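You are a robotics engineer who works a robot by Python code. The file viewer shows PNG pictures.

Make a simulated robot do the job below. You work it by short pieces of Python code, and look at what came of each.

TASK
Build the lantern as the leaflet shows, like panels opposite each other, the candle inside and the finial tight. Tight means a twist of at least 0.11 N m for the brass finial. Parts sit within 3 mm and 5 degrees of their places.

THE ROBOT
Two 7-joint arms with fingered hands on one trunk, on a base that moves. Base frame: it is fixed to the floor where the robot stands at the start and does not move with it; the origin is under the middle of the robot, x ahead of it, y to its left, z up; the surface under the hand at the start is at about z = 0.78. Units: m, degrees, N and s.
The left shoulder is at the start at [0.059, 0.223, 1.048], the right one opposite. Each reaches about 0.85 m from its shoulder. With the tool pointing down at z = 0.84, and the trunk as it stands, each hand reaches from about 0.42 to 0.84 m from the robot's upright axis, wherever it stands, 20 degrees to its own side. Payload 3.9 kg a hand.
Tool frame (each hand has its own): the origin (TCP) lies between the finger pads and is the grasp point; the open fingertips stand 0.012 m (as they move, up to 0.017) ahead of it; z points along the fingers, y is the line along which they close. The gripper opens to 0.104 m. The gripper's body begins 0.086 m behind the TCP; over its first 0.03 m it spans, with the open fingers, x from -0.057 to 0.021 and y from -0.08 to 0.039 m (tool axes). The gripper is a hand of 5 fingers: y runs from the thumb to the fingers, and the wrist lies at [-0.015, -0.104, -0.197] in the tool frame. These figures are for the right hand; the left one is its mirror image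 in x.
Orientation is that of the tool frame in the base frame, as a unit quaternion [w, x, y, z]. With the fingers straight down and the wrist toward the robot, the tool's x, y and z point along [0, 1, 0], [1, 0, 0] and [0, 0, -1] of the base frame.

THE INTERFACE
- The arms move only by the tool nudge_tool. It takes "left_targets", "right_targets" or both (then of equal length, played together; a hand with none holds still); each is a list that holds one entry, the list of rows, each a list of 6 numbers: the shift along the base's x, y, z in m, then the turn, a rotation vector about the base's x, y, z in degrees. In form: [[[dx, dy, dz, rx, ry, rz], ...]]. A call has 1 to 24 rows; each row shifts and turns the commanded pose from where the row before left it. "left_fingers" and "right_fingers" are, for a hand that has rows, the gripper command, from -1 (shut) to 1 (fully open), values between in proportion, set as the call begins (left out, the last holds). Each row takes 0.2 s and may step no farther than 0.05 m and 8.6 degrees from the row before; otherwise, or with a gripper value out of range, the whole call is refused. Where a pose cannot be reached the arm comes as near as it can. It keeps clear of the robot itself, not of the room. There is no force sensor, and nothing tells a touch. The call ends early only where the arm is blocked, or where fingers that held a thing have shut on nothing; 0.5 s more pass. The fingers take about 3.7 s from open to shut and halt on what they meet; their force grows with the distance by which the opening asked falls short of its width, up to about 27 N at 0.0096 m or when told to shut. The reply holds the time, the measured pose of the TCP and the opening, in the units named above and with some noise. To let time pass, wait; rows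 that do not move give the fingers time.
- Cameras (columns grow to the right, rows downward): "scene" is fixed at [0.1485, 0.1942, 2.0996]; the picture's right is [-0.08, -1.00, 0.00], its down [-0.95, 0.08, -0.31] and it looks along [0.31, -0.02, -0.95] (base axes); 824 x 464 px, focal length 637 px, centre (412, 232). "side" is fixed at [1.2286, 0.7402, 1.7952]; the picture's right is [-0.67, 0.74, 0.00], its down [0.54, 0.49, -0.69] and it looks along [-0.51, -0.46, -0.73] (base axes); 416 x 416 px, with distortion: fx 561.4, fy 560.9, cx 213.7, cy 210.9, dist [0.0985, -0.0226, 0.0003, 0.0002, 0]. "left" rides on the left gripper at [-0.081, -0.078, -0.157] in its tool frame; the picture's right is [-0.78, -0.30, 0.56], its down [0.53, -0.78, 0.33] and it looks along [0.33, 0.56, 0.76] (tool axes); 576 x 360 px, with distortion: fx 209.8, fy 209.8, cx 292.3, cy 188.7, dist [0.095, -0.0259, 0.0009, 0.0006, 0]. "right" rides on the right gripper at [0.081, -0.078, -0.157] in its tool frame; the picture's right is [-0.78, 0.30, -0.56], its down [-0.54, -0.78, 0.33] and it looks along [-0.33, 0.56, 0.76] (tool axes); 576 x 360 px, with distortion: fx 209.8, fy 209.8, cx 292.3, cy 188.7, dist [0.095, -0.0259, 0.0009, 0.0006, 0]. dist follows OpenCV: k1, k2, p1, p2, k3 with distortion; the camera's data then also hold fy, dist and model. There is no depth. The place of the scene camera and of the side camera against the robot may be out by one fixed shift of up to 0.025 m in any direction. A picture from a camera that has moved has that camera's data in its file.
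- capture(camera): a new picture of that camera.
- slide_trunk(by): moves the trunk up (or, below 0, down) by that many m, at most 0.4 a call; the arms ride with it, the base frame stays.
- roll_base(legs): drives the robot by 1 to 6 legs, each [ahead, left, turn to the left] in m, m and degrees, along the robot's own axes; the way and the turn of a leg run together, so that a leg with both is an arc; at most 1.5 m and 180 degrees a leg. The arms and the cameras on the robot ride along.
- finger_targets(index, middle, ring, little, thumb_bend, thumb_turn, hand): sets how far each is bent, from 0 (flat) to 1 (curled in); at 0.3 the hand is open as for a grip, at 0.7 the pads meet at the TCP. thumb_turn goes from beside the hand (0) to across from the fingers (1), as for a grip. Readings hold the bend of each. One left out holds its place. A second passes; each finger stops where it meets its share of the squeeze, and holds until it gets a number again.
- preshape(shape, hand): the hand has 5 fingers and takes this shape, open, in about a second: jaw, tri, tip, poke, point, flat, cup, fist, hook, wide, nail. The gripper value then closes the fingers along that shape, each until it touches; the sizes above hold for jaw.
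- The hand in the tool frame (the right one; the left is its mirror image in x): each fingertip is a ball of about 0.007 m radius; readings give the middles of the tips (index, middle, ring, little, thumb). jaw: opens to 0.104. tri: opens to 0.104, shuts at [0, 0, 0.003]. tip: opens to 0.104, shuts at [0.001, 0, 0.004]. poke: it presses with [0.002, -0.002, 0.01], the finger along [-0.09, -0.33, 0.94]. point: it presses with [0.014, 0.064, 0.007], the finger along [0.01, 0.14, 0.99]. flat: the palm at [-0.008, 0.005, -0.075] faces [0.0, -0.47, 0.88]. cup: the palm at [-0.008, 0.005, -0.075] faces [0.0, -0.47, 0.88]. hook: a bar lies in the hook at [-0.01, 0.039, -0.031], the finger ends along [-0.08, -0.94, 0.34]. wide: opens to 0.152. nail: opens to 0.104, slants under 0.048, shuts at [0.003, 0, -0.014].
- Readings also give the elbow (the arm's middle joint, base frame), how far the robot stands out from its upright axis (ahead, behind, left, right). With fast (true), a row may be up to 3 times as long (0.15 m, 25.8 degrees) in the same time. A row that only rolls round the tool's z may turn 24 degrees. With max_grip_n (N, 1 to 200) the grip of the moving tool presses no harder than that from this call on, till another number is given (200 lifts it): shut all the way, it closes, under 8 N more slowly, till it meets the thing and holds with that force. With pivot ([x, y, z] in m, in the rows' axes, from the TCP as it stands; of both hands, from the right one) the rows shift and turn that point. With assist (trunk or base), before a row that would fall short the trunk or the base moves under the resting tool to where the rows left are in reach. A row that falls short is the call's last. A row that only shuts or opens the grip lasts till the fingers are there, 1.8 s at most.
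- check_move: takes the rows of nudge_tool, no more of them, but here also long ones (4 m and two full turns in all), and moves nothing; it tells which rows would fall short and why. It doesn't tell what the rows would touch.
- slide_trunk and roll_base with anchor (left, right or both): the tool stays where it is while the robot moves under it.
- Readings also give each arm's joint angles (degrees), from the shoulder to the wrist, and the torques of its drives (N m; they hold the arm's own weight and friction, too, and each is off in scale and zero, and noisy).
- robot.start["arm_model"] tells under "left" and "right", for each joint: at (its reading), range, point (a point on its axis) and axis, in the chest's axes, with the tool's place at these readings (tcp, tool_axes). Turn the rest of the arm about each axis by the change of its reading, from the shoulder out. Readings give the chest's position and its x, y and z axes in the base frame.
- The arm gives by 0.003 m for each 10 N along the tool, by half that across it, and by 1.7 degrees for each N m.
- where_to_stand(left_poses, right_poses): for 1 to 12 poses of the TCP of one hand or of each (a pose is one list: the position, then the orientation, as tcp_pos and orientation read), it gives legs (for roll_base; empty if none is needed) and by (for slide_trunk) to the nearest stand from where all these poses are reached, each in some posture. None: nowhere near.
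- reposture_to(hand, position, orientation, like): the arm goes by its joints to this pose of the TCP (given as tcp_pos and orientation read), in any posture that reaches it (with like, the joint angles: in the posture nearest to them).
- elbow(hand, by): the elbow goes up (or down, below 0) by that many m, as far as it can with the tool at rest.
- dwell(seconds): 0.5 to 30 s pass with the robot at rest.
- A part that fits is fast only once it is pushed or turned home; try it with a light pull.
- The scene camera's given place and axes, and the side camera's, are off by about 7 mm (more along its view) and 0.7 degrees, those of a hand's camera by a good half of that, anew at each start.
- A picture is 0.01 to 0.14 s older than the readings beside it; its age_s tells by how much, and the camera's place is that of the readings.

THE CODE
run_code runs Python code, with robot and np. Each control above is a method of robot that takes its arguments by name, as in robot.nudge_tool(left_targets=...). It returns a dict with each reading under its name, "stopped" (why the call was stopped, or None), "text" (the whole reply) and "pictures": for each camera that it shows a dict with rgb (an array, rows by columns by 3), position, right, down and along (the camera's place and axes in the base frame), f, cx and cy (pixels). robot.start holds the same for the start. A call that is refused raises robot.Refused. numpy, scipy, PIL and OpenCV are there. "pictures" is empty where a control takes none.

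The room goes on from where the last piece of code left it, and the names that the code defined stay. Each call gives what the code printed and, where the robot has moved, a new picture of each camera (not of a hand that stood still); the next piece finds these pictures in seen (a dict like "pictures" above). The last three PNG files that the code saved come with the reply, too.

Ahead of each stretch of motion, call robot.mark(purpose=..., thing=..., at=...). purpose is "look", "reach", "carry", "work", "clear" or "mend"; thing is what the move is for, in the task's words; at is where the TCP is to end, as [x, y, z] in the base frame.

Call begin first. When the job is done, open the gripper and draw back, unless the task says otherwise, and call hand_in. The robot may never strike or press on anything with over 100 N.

Request:
begin()

```text
The code runs in /workdir/runs/start0.
time_s: 0.0
left_tcp_pos: [0.447, 0.3675, 1.0905]
left_orientation: [0.0, 0.707, 0.707, 0.0]
left_finger_gap: 0.1035
left_shape: jaw
left_bend: [0.3, 0.3, 0.3, 0.3, 0.3, 0.97]
left_fingertips: [[-0.0059, 0.0584, 0.0027], [0.0114, 0.0587, 0.0044], [0.0275, 0.0595, 0.0003], [0.0432, 0.0569, -0.0193], [0.0, -0.0595, 0.0017]]
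left_joint angles: [91.7, 62.1, -27.2, 108.1, 76.6, -115.3, 31.8]
left_joint torques: [9.92, 1.75, 3.91, -0.15, -0.31, 0.65, 0.0]
left_elbow: [0.221, 0.5084, 1.0435]
right_tcp_pos: [0.5708, -0.0551, 1.1188]
right_orientation: [-0.001, 0.707, 0.707, -0.001]
right_finger_gap: 0.1037
right_shape: jaw
right_bend: [0.3, 0.3, 0.3, 0.3, 0.3, 0.97]
right_fingertips: [[0.0059, 0.0577, 0.0025], [-0.0118, 0.0595, 0.0039], [-0.028, 0.0592, 0.0002], [-0.0427, 0.0566, -0.019], [-0.0003, -0.059, 0.0018]]
right_joint angles: [118.5, 17.9, -66.3, 79.9, -110.8, 103.6, -124.2]
right_joint torques: [17.26, -0.15, 4.49, -1.27, -0.47, -0.46, -0.06]
right_elbow: [0.3538, -0.3039, 1.1564]
trunk travel left (down, up): [-0.173, 0.219]
robot x, y, heading: [-0.001, -0.002, 0.2]
stands out: [0.646, 0.424, 0.588, 0.382]
chest position: [0.0213, 0.002, 1.0554]
chest axes: [[0.9851, -0.0003, -0.1719], [0.0, 1.0, -0.0015], [0.1719, 0.0014, 0.9851]]
at 0 s; pictures: scene, right, left, side
```

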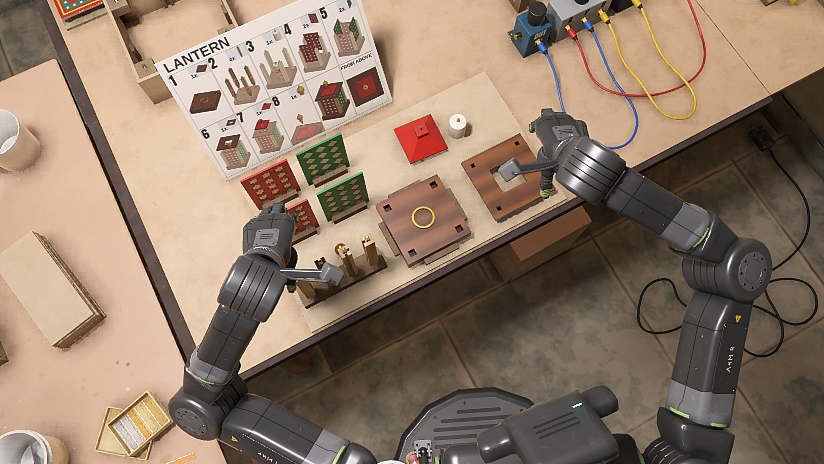

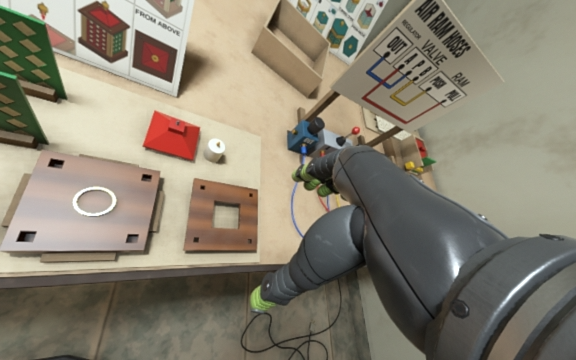

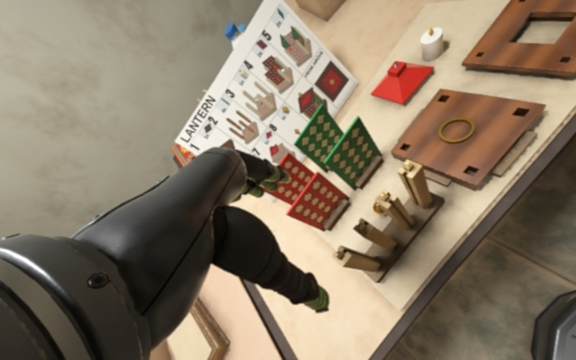

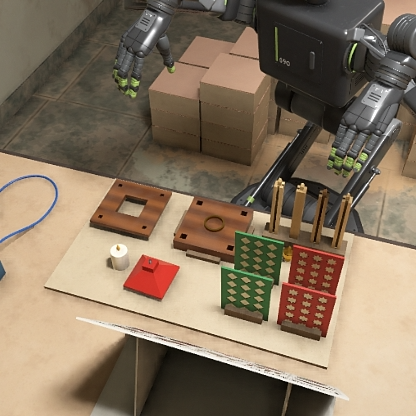

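```python
from PIL import Image
import cv2, json
S=robot.start
print(S.keys())
for k,v in S['pictures'].items():
    print(k,{a:(b if a!='rgb' else b.shape) for a,b in v.items()})
print(S['arm_model'])
def crop(p,box,s,name):
    rgb=p['rgb'] if isinstance(p,dict) else p
    im=Image.fromarray(rgb).crop(box); im=im.resize((int(im.width*s),int(im.height*s)),Image.BICUBIC); im.save(name)
crop(S['pictures']['scene'],(150,0,400,190),6,'a.png')
crop(S['pictures']['scene'],(220,80,570,340),4,'b.png')
crop(S['pictures']['side'],(70,160,370,380),5,'c.png')
```

```text
dict_keys(['stopped', 'text', 'time_s', 'left_tcp_pos', 'left_orientation', 'left_finger_gap', 'left_shape', 'left_bend', 'left_fingertips', 'left_joint angles', 'left_joint torques', 'left_elbow', 'right_tcp_pos', 'right_orientation', 'right_finger_gap', 'right_shape', 'right_bend', 'right_fingertips', 'right_joint angles', 'right_joint torques', 'right_elbow', 'trunk travel left (down, up)', 'robot x, y, heading', 'stands out', 'chest position', 'chest axes', 'pictures', 'arm_model'])
scene {'position': array([0.1485, 0.1942, 2.0996]), 'right': array([-0.0802, -0.9968,  0.    ]), 'down': array([-0.9488,  0.0764, -0.3065]), 'along': array([ 0.3055, -0.0246, -0.9519]), 'f': 637.4, 'cx': 412.0, 'cy': 232.0, 'age_s': 0.041, 'rgb': (464, 824, 3)}
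right {'position': array([0.4928, 0.0262, 1.2769]), 'right': array([ 0.2981, -0.7741,  0.5584]), 'down': array([-0.7763, -0.5371, -0.3301]), 'along': array([ 0.5555, -0.3351, -0.7611]), 'f': 209.8, 'cx': 292.3, 'cy': 188.7, 'fy': 209.8, 'dist': array([ 0.095 , -0.0259,  0.0009,  0.0006,  0.    ]), 'model': 'radial', 'age_s': 0.048, 'rgb': (360, 576, 3)}
left {'position': array([0.3685, 0.2843, 1.2482]), 'right': array([-0.2964, -0.7761, -0.5566]), 'down': array([-0.7775,  0.5346, -0.3315]), 'along': array([ 0.5548,  0.3344, -0.7618]), 'f': 209.8, 'cx': 292.3, 'cy': 188.7, 'fy': 209.8, 'dist': array([ 0.095 , -0.0259,  0.0009,  0.0006,  0.    ]), 'model': 'radial', 'age_s': 0.05, 'rgb': (360, 576, 3)}
side {'position': array([1.2286, 0.7402, 1.7952]), 'right': array([-0.6695,  0.7428,  0.    ]), 'down': array([ 0.5388,  0.4856, -0.6884]), 'along': array([-0.5114, -0.4608, -0.7254]), 'f': 561.4, 'cx': 213.7, 'cy': 210.9, 'fy': 560.9, 'dist': array([ 0.0985, -0.0226,  0.0003,  0.0002,  0.    ]), 'model': 'radial', 'age_s': 0.091, 'rgb': (416, 416, 3)}
{'left': {'at': [91.69, 62.14, -27.18, 108.1, 76.56, -115.3, 31.82], 'range': [[-66.0, 170.0], [-23.0, 147.0], [-147.0, 147.0], [2.0, 144.0], [-164.0, 164.0], [-115.0, 115.0], [-172.0, 172.0]], 'point': [[0.0377, 0.152, 0.0006], [0.0377, 0.2215, 0.0007], [0.0836, 0.3084, 0.0023], [0.1982, 0.5069, 0.024], [0.2299, 0.476, 0.1123], [0.2735, 0.3776, 0.2875], [0.3137, 0.3777, 0.25]], 'axis': [[0.0003, -1.0, -0.0014], [-0.0316, -0.0014, 0.9995], [-0.4669, -0.8842, -0.0161], [0.8006, -0.4149, -0.4323], [-0.2119, 0.4787, -0.852], [-0.359, -0.849, -0.3877], [-0.7312, -0.0023, 0.6822]], 'slides': [False, False, False, False, False, False, False], 'tcp': [0.4105, 0.3632, 0.1113], 'tool_axes': [[-0.0008, 1.0, 0.0026], [0.9848, 0.0003, 0.1734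], [0.1734, 0.0027, -0.9848]]}, 'right': {'at': [118.5, 17.89, -66.35, 79.87, -110.8, 103.59, -124.15], 'range': [[-66.0, 170.0], [-23.0, 147.0], [-147.0, 147.0], [2.0, 144.0], [-164.0, 164.0], [-115.0, 115.0], [-172.0, 172.0]], 'point': [[0.0378, -0.1551, 0.0001], [0.0378, -0.2246, 0.0], [0.1199, -0.2548, 0.0448], [0.3126, -0.3079, 0.159], [0.3483, -0.2393, 0.2205], [0.3896, -0.0741, 0.3358], [0.4297, -0.074, 0.2982]], 'axis': [[0.0003, -1.0, -0.0014], [0.479, 0.0014, -0.8778], [0.8355, -0.3076, 0.4554], [-0.5468, -0.383, 0.7445], [0.2007, 0.8033, 0.5607], [-0.5657, 0.5623, -0.6032], [0.7302, 0.0017, -0.6832]], 'slides': [False, False, False, False, False, False, False], 'tcp': [0.5264, -0.0587, 0.1595], 'tool_axes': [[-0.0005, 1.0, 0.002], [0.9851, 0.0002, 0.172], [0.172, 0.0021, -0.9851]]}}
at 0 s; pictures: a.png, b.png, c.png
```

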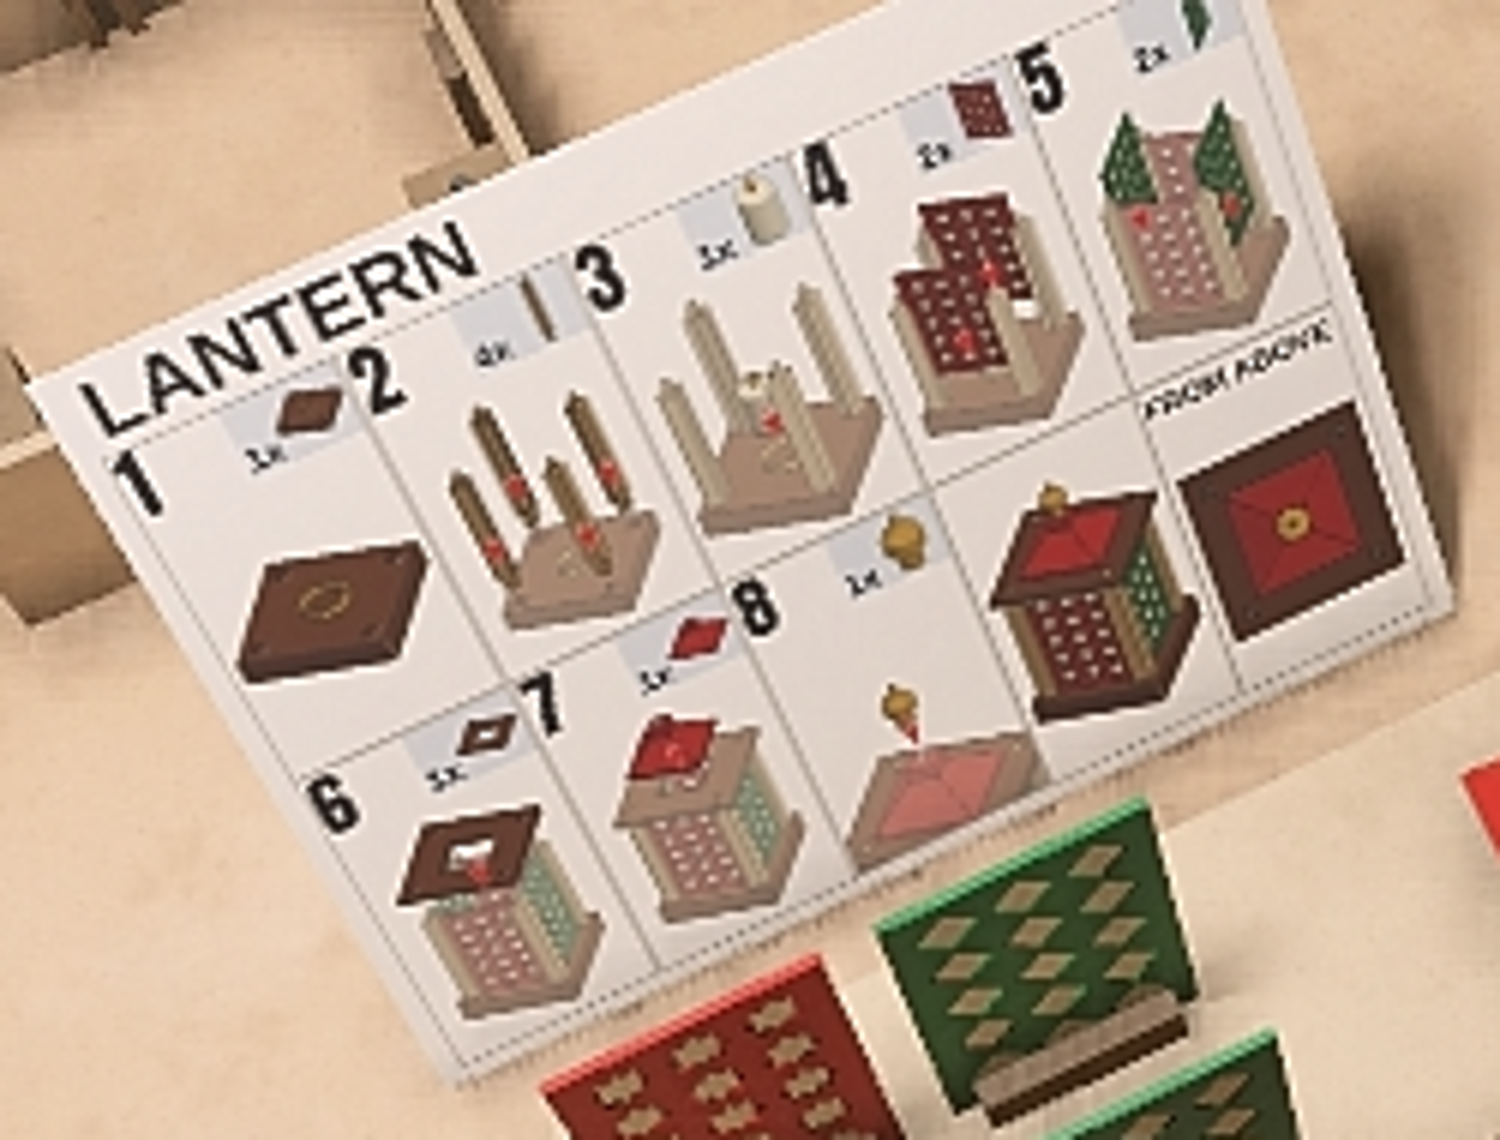

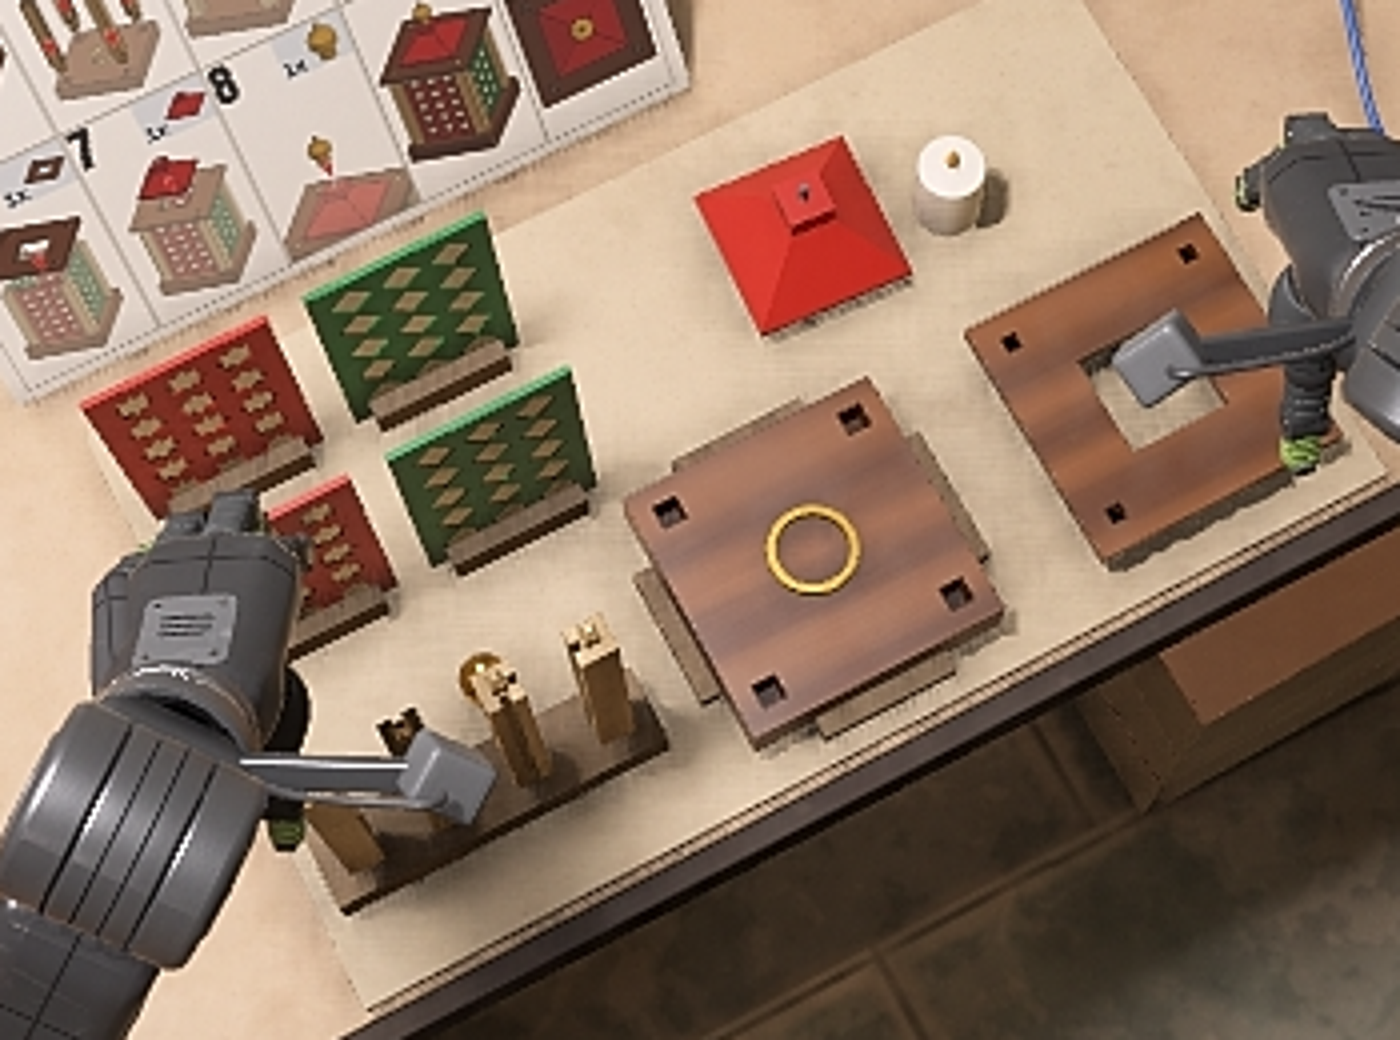

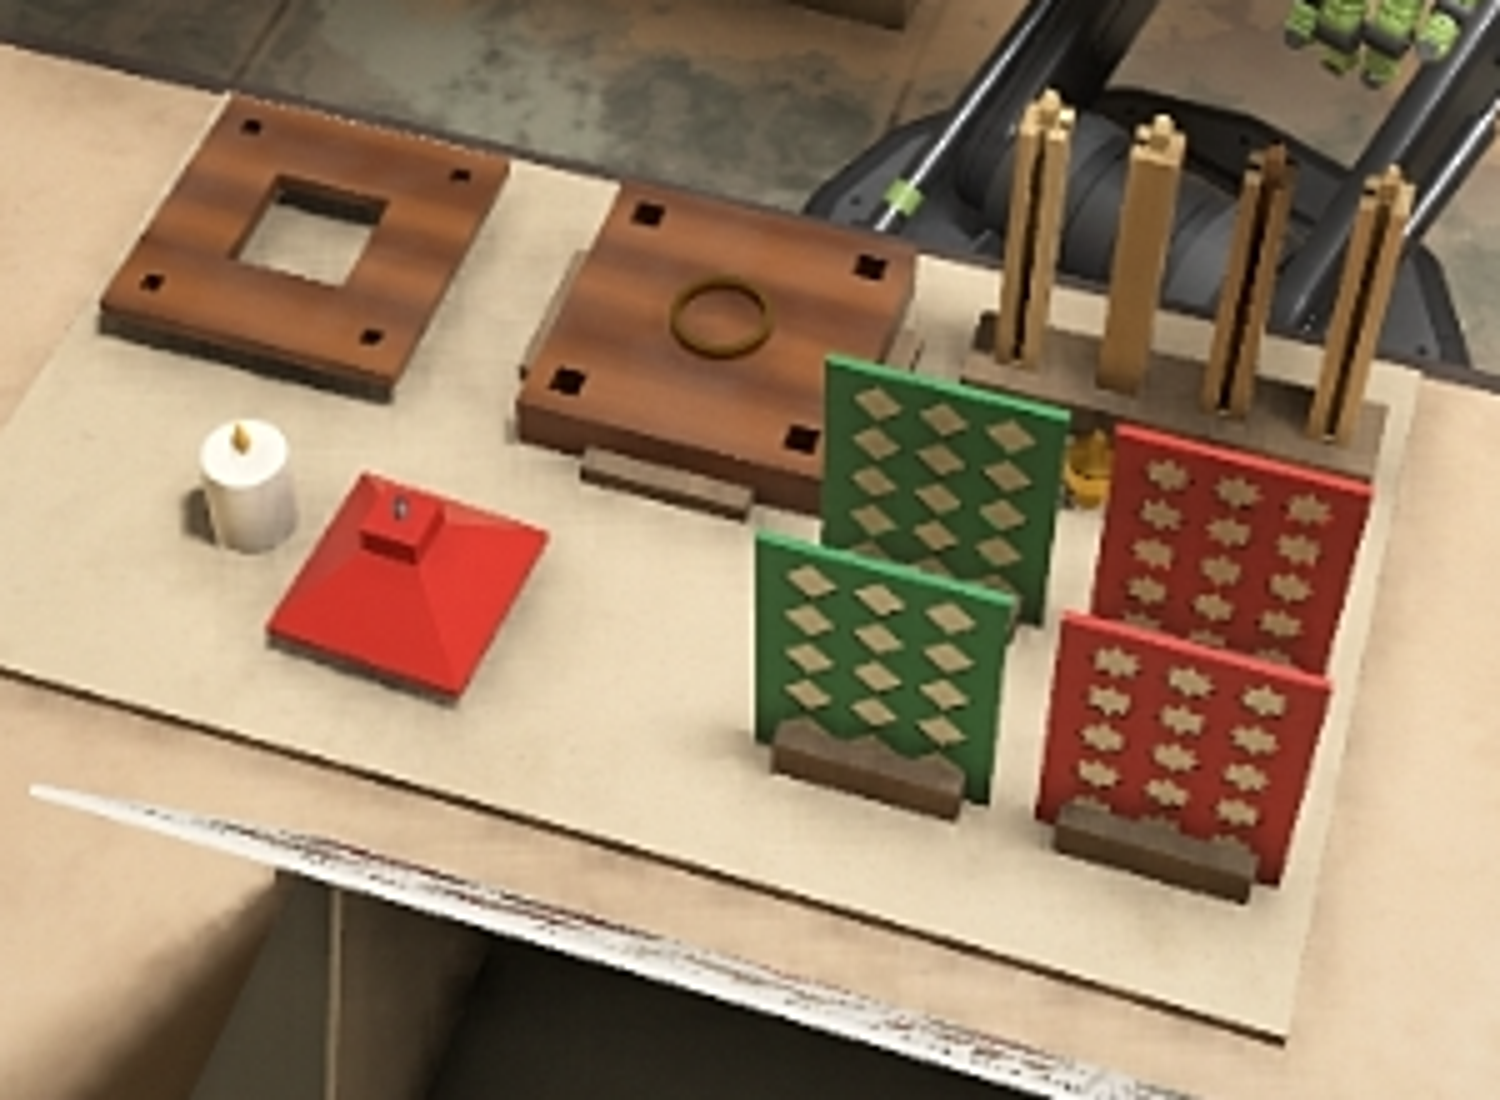

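```python
def cap(cam,n=6):
    ims=[];ps=[]
    for i in range(n):
        r=robot.capture(camera=cam); p=r['pictures'][cam]; ims.append(p['rgb'].astype(float)); ps.append(p)
    p=dict(ps[-1]); p['rgb']=np.clip(np.mean(ims,0),0,255).round().astype(np.uint8)
    for k in ['position','right','down','along']:
        p[k]=np.mean([q[k] for q in ps],0)
    p['std']=np.std([q['position'] for q in ps],0)
    p['r']=r
    return p
P0={c:cap(c,8) for c in ['scene','side','left','right']}
for c in P0: print(c,P0[c]['position'],P0[c]['std'])
print(P0['left']['r']['text'])
crop(P0['left'],(320,140,460,290),9,'a.png')
crop(P0['scene'],(285,225,395,315),12,'b.png')
crop(P0['side'],(255,170,365,270),12,'c.png')
```

```text
scene [0.1485 0.1942 2.0996] [0.00000000e+00 2.77555756e-17 0.00000000e+00]
side [1.2286 0.7402 1.7952] [0.00000000e+00 1.11022302e-16 2.22044605e-16]
left [0.3685 0.2843 1.2482] [0. 0. 0.]
right [0.4928 0.0262 1.2769] [5.55111512e-17 0.00000000e+00 2.22044605e-16]
taken
at 0 s; pictures: a.png, b.png, c.png
```

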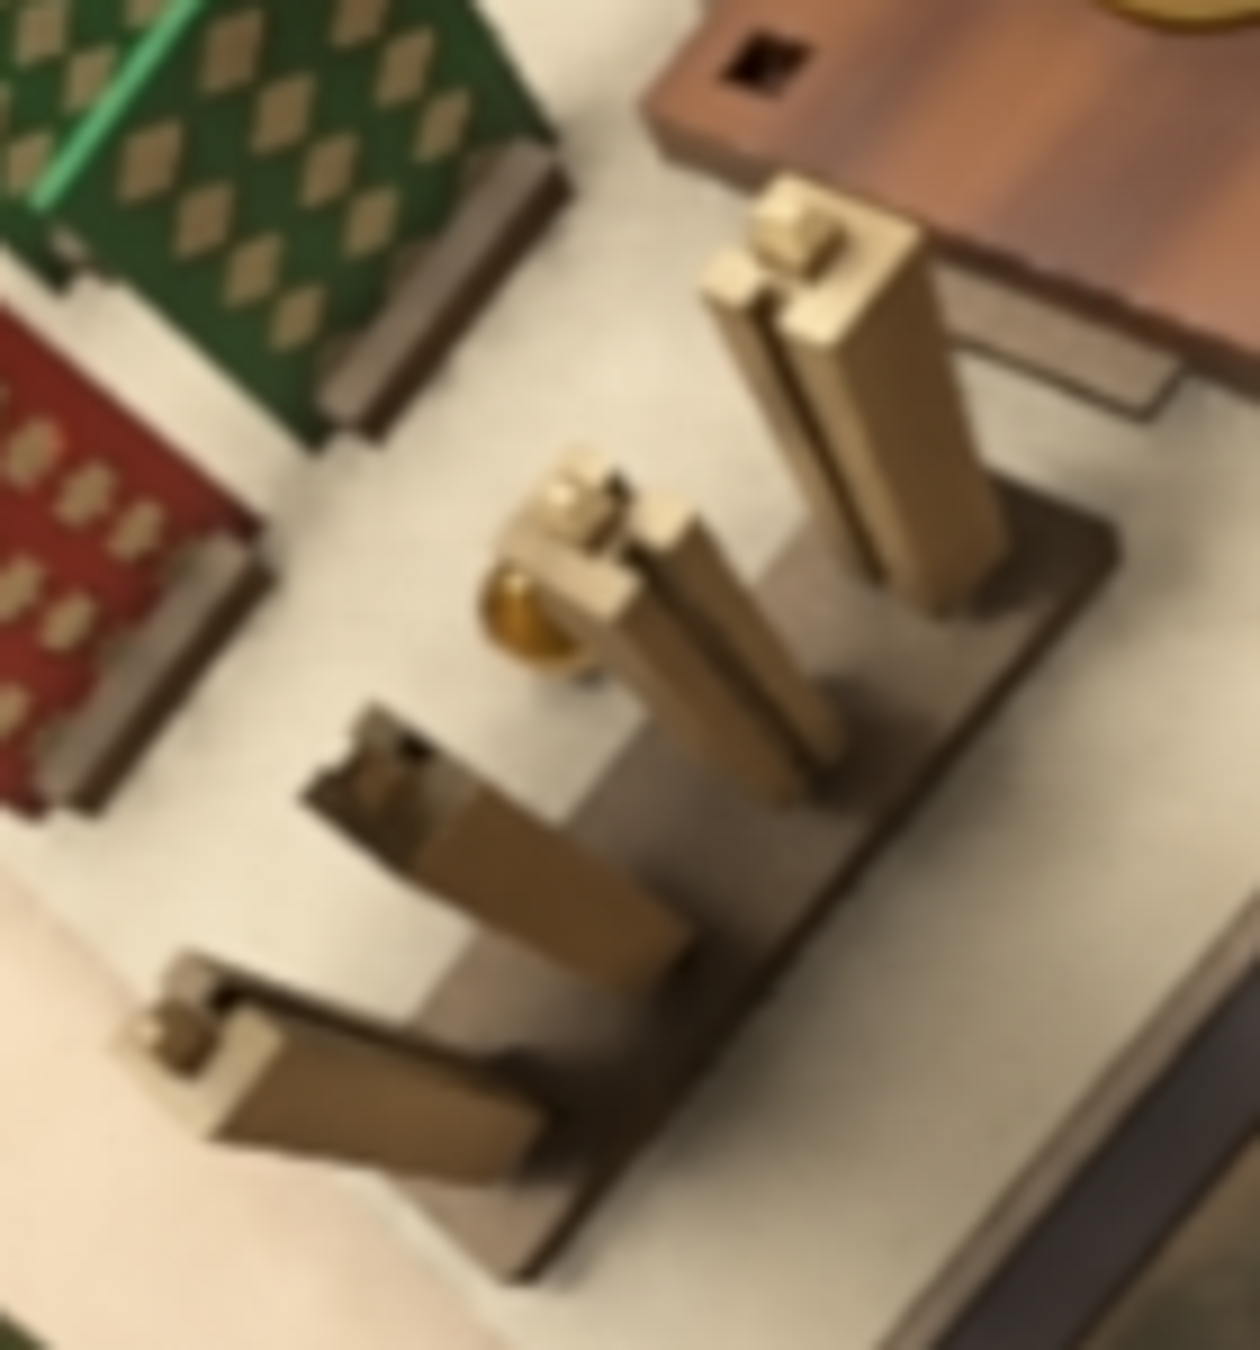

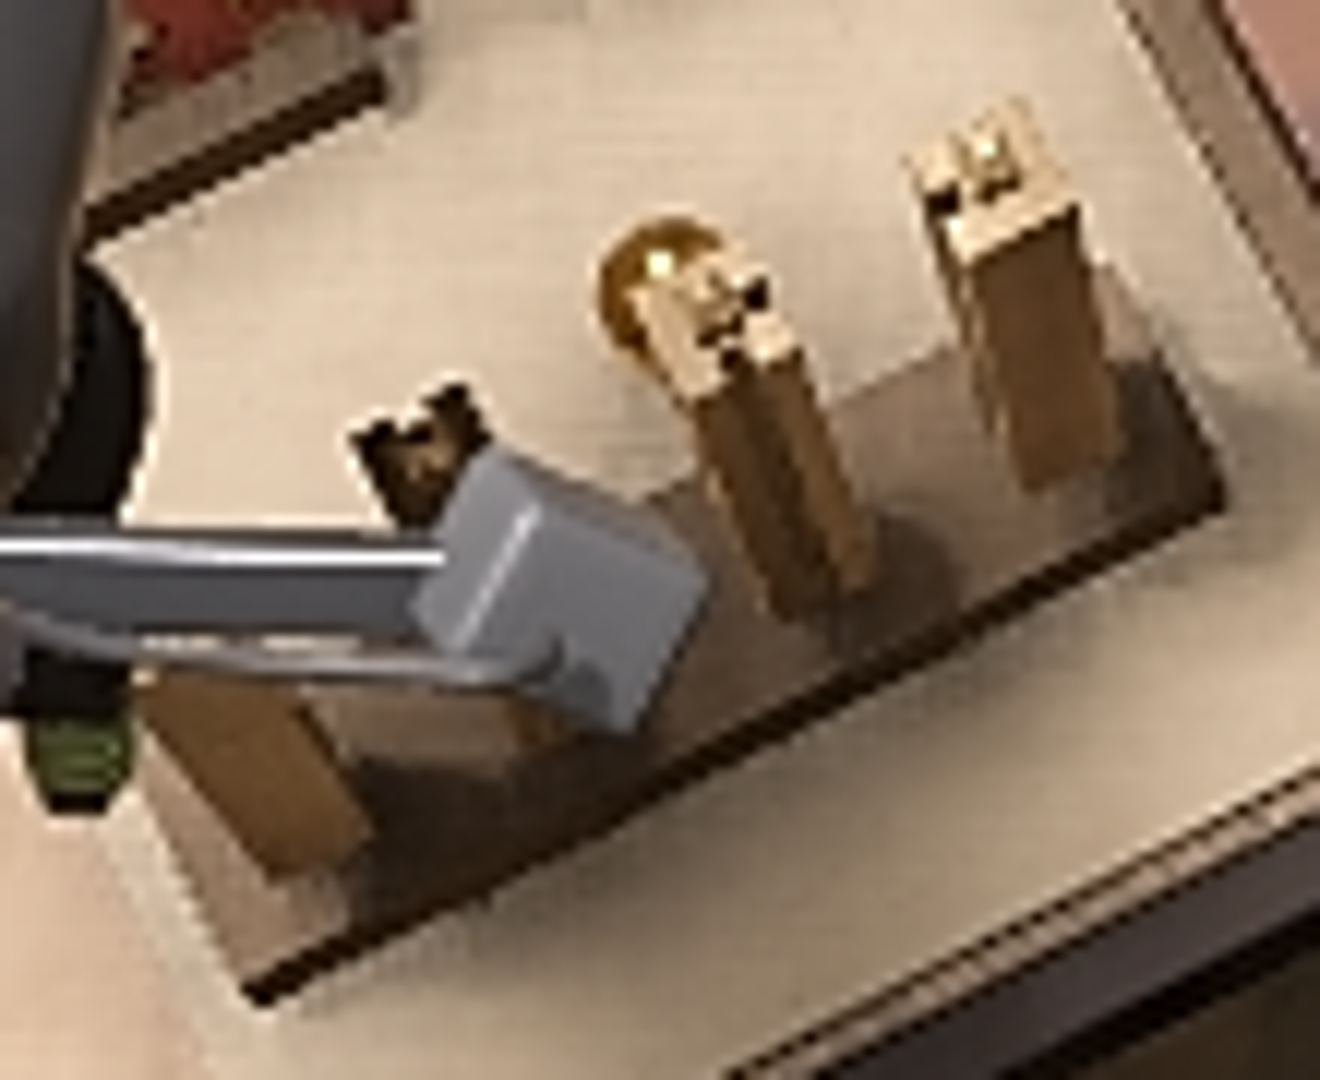

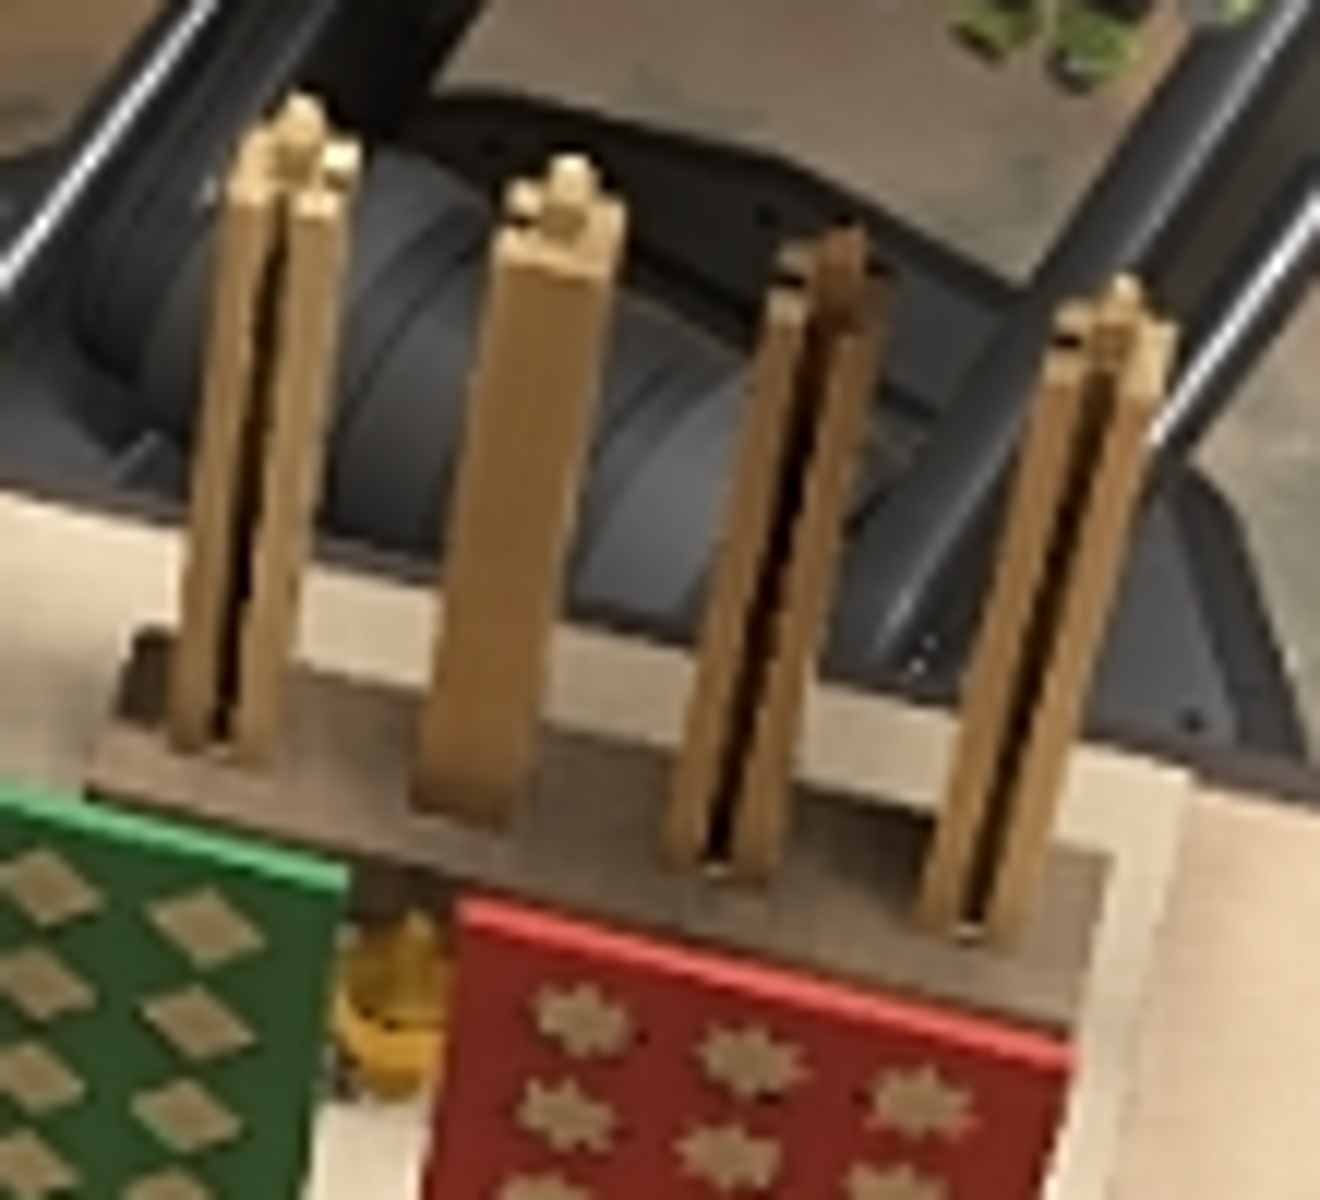

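```python
from scipy.spatial.transform import Rotation as Rot
from scipy.optimize import least_squares
from PIL import ImageDraw
def camR(p):
    M=np.array([p['right'],p['down'],p['along']]).T
    U,_,Vt=np.linalg.svd(M); return U@Vt
def proj(p,X):
    X=np.atleast_2d(np.array(X,float)); Y=(X-p['position'])@camR(p)
    x=Y[:,0]/Y[:,2]; y=Y[:,1]/Y[:,2]
    d=p.get('dist',np.zeros(5)); r2=x*x+y*y
    k=1+d[0]*r2+d[1]*r2*r2+d[4]*r2**3
    xd=x*k+2*d[2]*x*y+d[3]*(r2+2*x*x); yd=y*k+d[2]*(r2+2*y*y)+2*d[3]*x*y
    return np.stack([p['f']*xd+p['cx'],p.get('fy',p['f'])*yd+p['cy']],1)
def ray(p,uv):
    xd=(uv[0]-p['cx'])/p['f']; yd=(uv[1]-p['cy'])/p.get('fy',p['f'])
    d=p.get('dist',np.zeros(5)); x,y=xd,yd
    for i in range(30):
        r2=x*x+y*y; k=1+d[0]*r2+d[1]*r2*r2
        x=(xd-(2*d[2]*x*y+d[3]*(r2+2*x*x)))/k; y=(yd-(d[2]*(r2+2*y*y)+2*d[3]*x*y))/k
    v=camR(p)@np.array([x,y,1.]); return v/np.linalg.norm(v)
def onz(p,uv,z):
    v=ray(p,uv); return p['position']+v*(z-p['position'][2])/v[2]
def tri(obs):
    A=np.zeros((3,3));b=np.zeros(3)
    for p,uv in obs:
        v=ray(p,uv); M=np.eye(3)-np.outer(v,v); A+=M; b+=M@p['position']
    X=np.linalg.solve(A,b)
    X=least_squares(lambda X:np.concatenate([proj(p,X)[0]-uv for p,uv in obs]),X).x
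    return X,[np.round(proj(p,X)[0]-uv,2) for p,uv in obs]
def zoom(p,box,s,name=None,pts=None,lines=None,step=10,gamma=1.0):
    # pixel-centre convention: integer coords are pixel centres
    rgb=p['rgb']
    if gamma!=1: rgb=(255*(rgb/255.)**gamma).astype(np.uint8)
    im=Image.fromarray(rgb).crop(box); im=im.resize((int(im.width*s),int(im.height*s)),Image.BICUBIC)
    d=ImageDraw.Draw(im)
    T=lambda u,v:((u-box[0]+0.5)*s,(v-box[1]+0.5)*s)
    for u in range((box[0]//step+1)*step,box[2],step):
        x,_=T(u,0); d.line([(x,0),(x,8)],fill=(0,0,255)); d.text((x+2,8),str(u),fill=(0,0,255))
        for v in range((box[1]//step+1)*step,box[3],step):
            x,y=T(u,v); d.line([(x-2,y),(x+2,y)],fill=(0,120,255)); d.line([(x,y-2),(x,y+2)],fill=(0,120,255))
    for v in range((box[1]//step+1)*step,box[3],step):
        _,y=T(0,v); d.line([(0,y),(8,y)],fill=(0,0,255)); d.text((10,y-5),str(v),fill=(0,0,255))
    if pts is not None:
        for u,v in pts:
            x,y=T(u,v); d.ellipse([x-3,y-3,x+3,y+3],outline=(0,255,0))
    if lines is not None:
        for L in lines:
            uv=proj(p,L); d.line([T(*q) for q in uv],fill=(0,255,255),width=1)
    if name: im.save(name)
    return im
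from scipy import ndimage as ndi
def darkc(p,uv,r=6):
    u,v=int(round(uv[0])),int(round(uv[1])); g=p['rgb'][v-r:v+r+1,u-r:u+r+1,0].astype(float)
    hi=np.median(np.concatenate([g[0],g[-1],g[:,0],g[:,-1]])); lo=g.min()
    w=np.clip((hi*0.9-g)/(hi*0.9-(lo+0.3*(hi-lo))),0,1)
    lab,n=ndi.label(w>0); k=lab[np.unravel_index(g.argmin(),g.shape)]; w=w*(lab==k)
    c=ndi.center_of_mass(w); return np.array([u-r+c[1],v-r+c[0]])
zoom(P0['right'],(0,100,280,280),5,'a.png',step=20)
zoom(P0['left'],(360,0,576,200),6,'b.png',step=20)
zoom(P0['scene'],(370,105,560,275),7,'c.png',step=20)
```

```text
at 0 s; pictures: a.png, b.png, c.png
```

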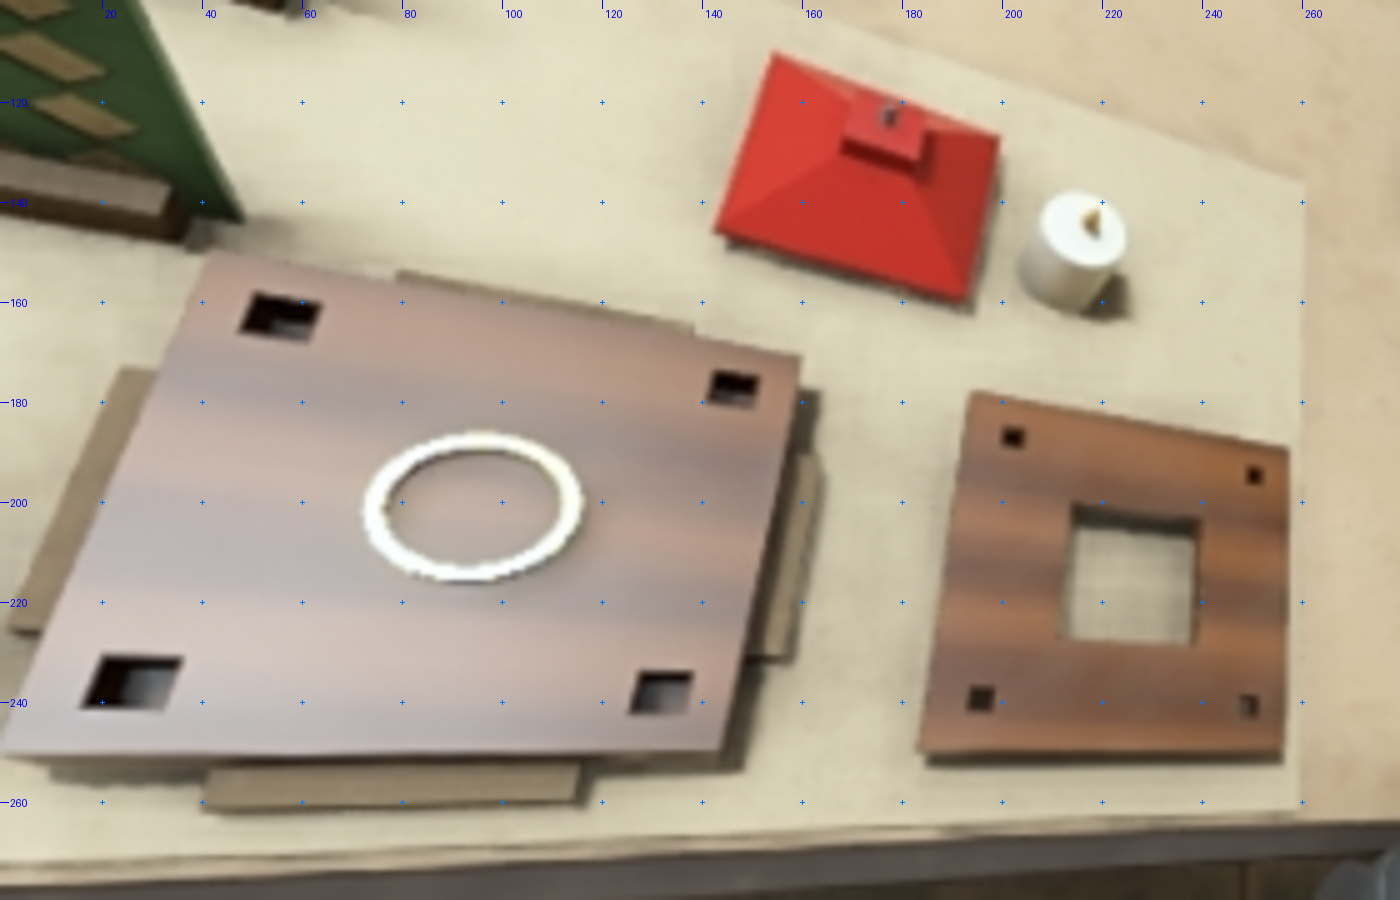

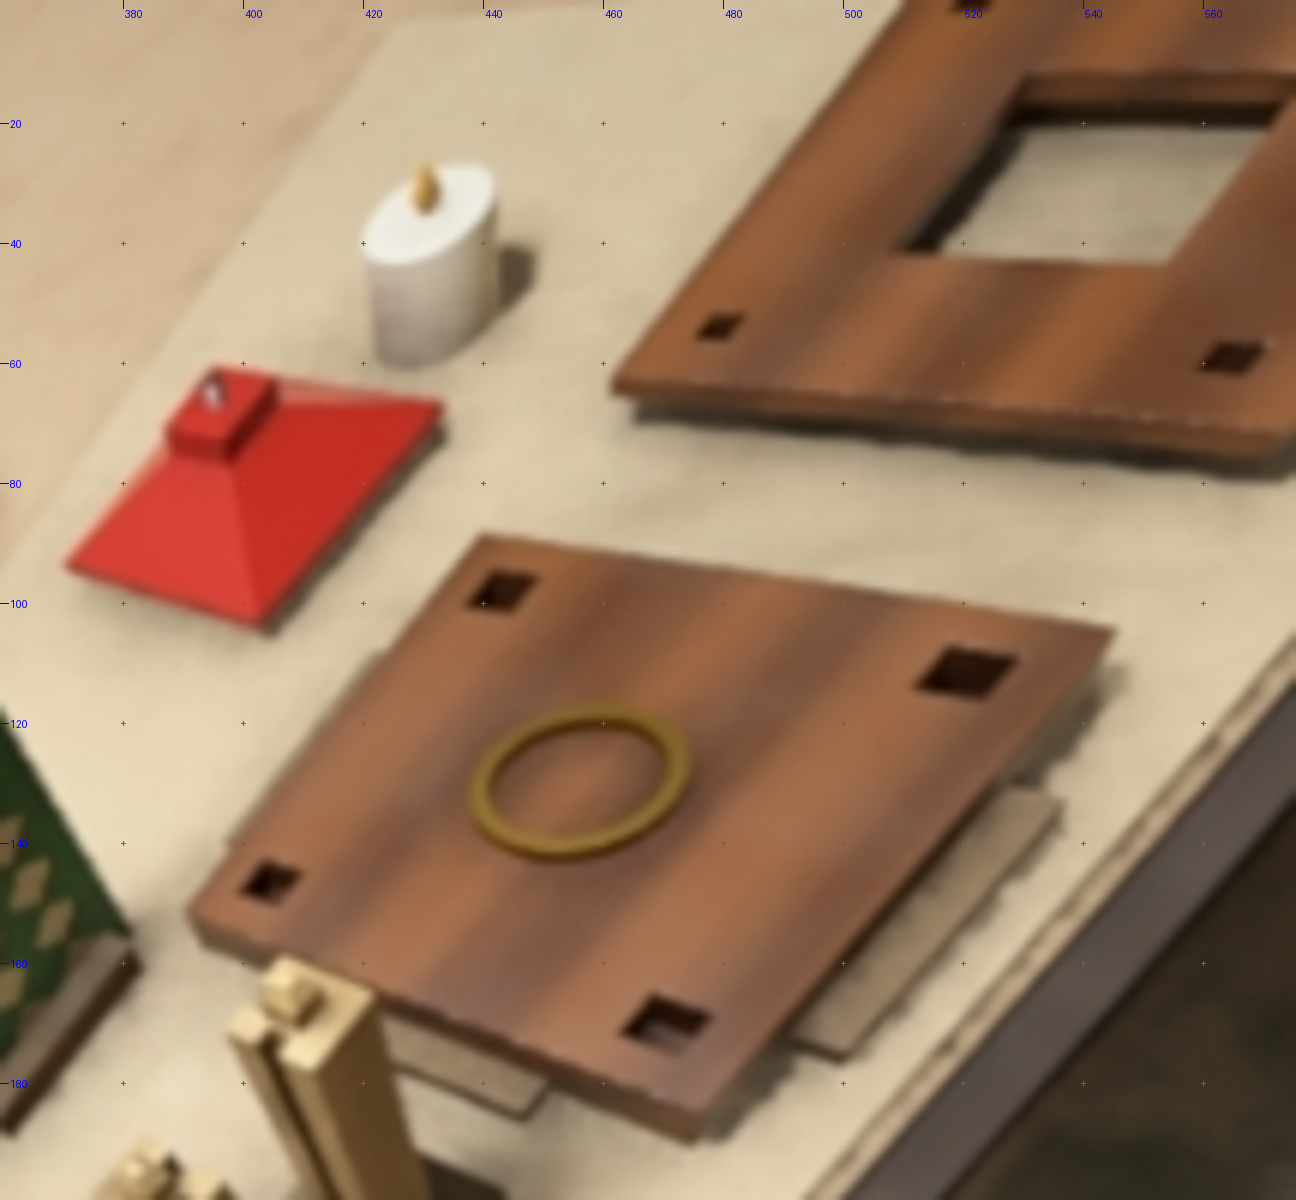

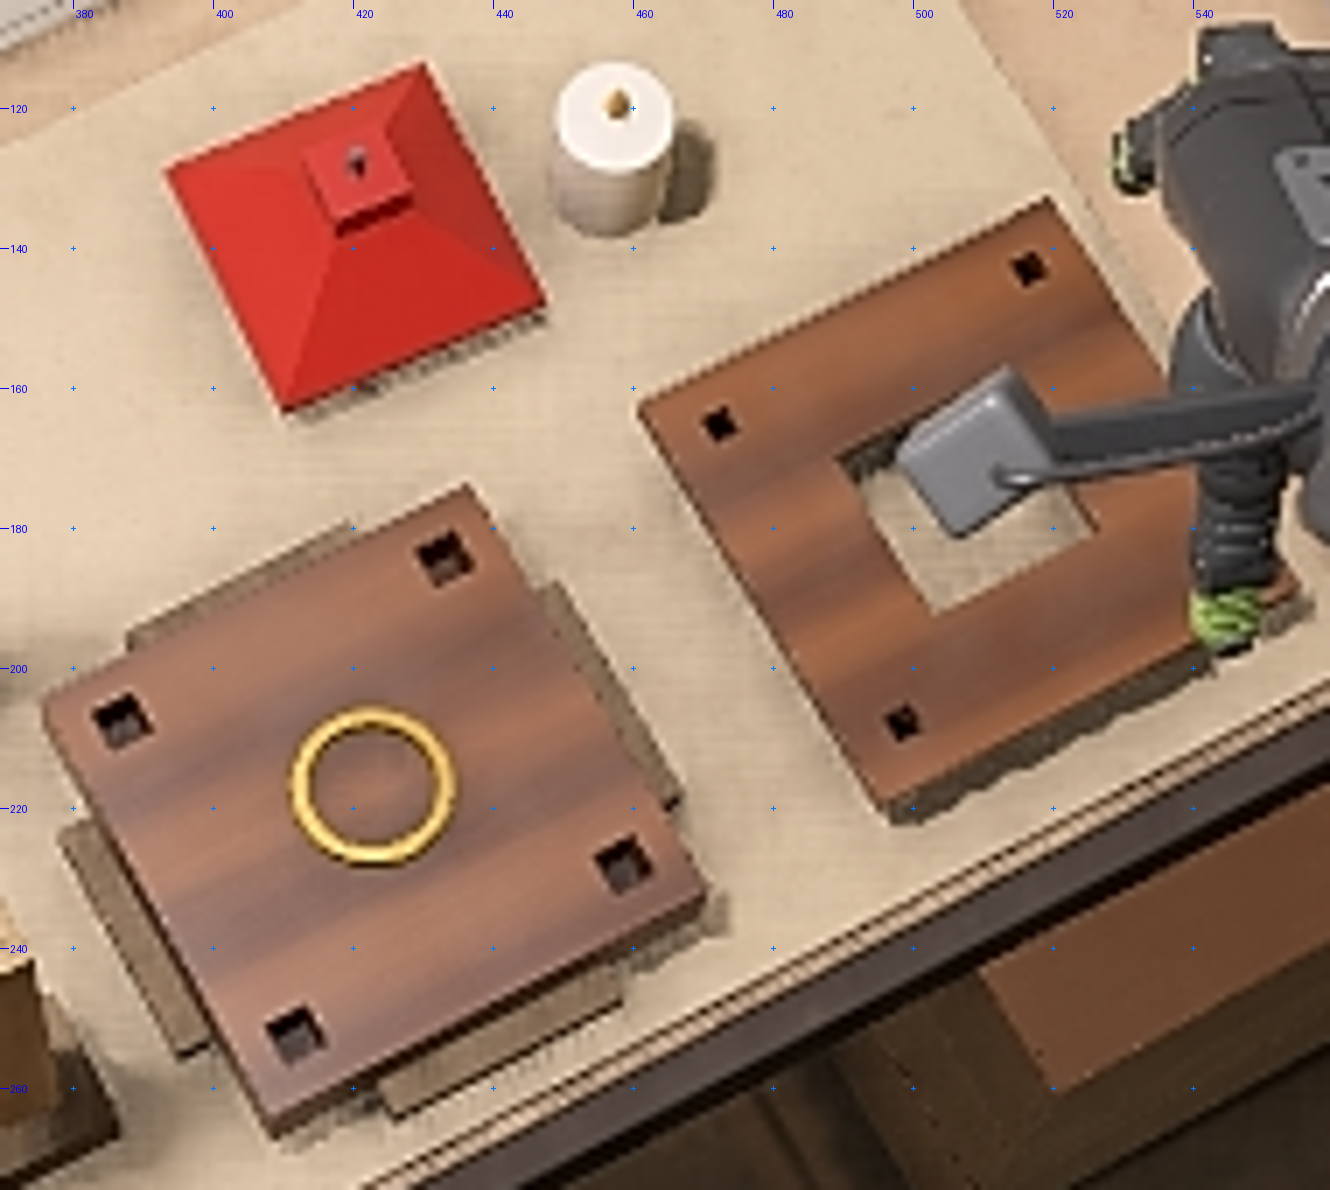

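```python
zoom(P0['side'],(80,170,260,310),8,'a.png',step=20)
zoom(P0['left'],(260,90,400,240),8,'b.png',step=20)
zoom(P0['scene'],(230,125,400,320),7,'c.png',step=20)
```

```text
at 0 s; pictures: a.png, b.png, c.png
```

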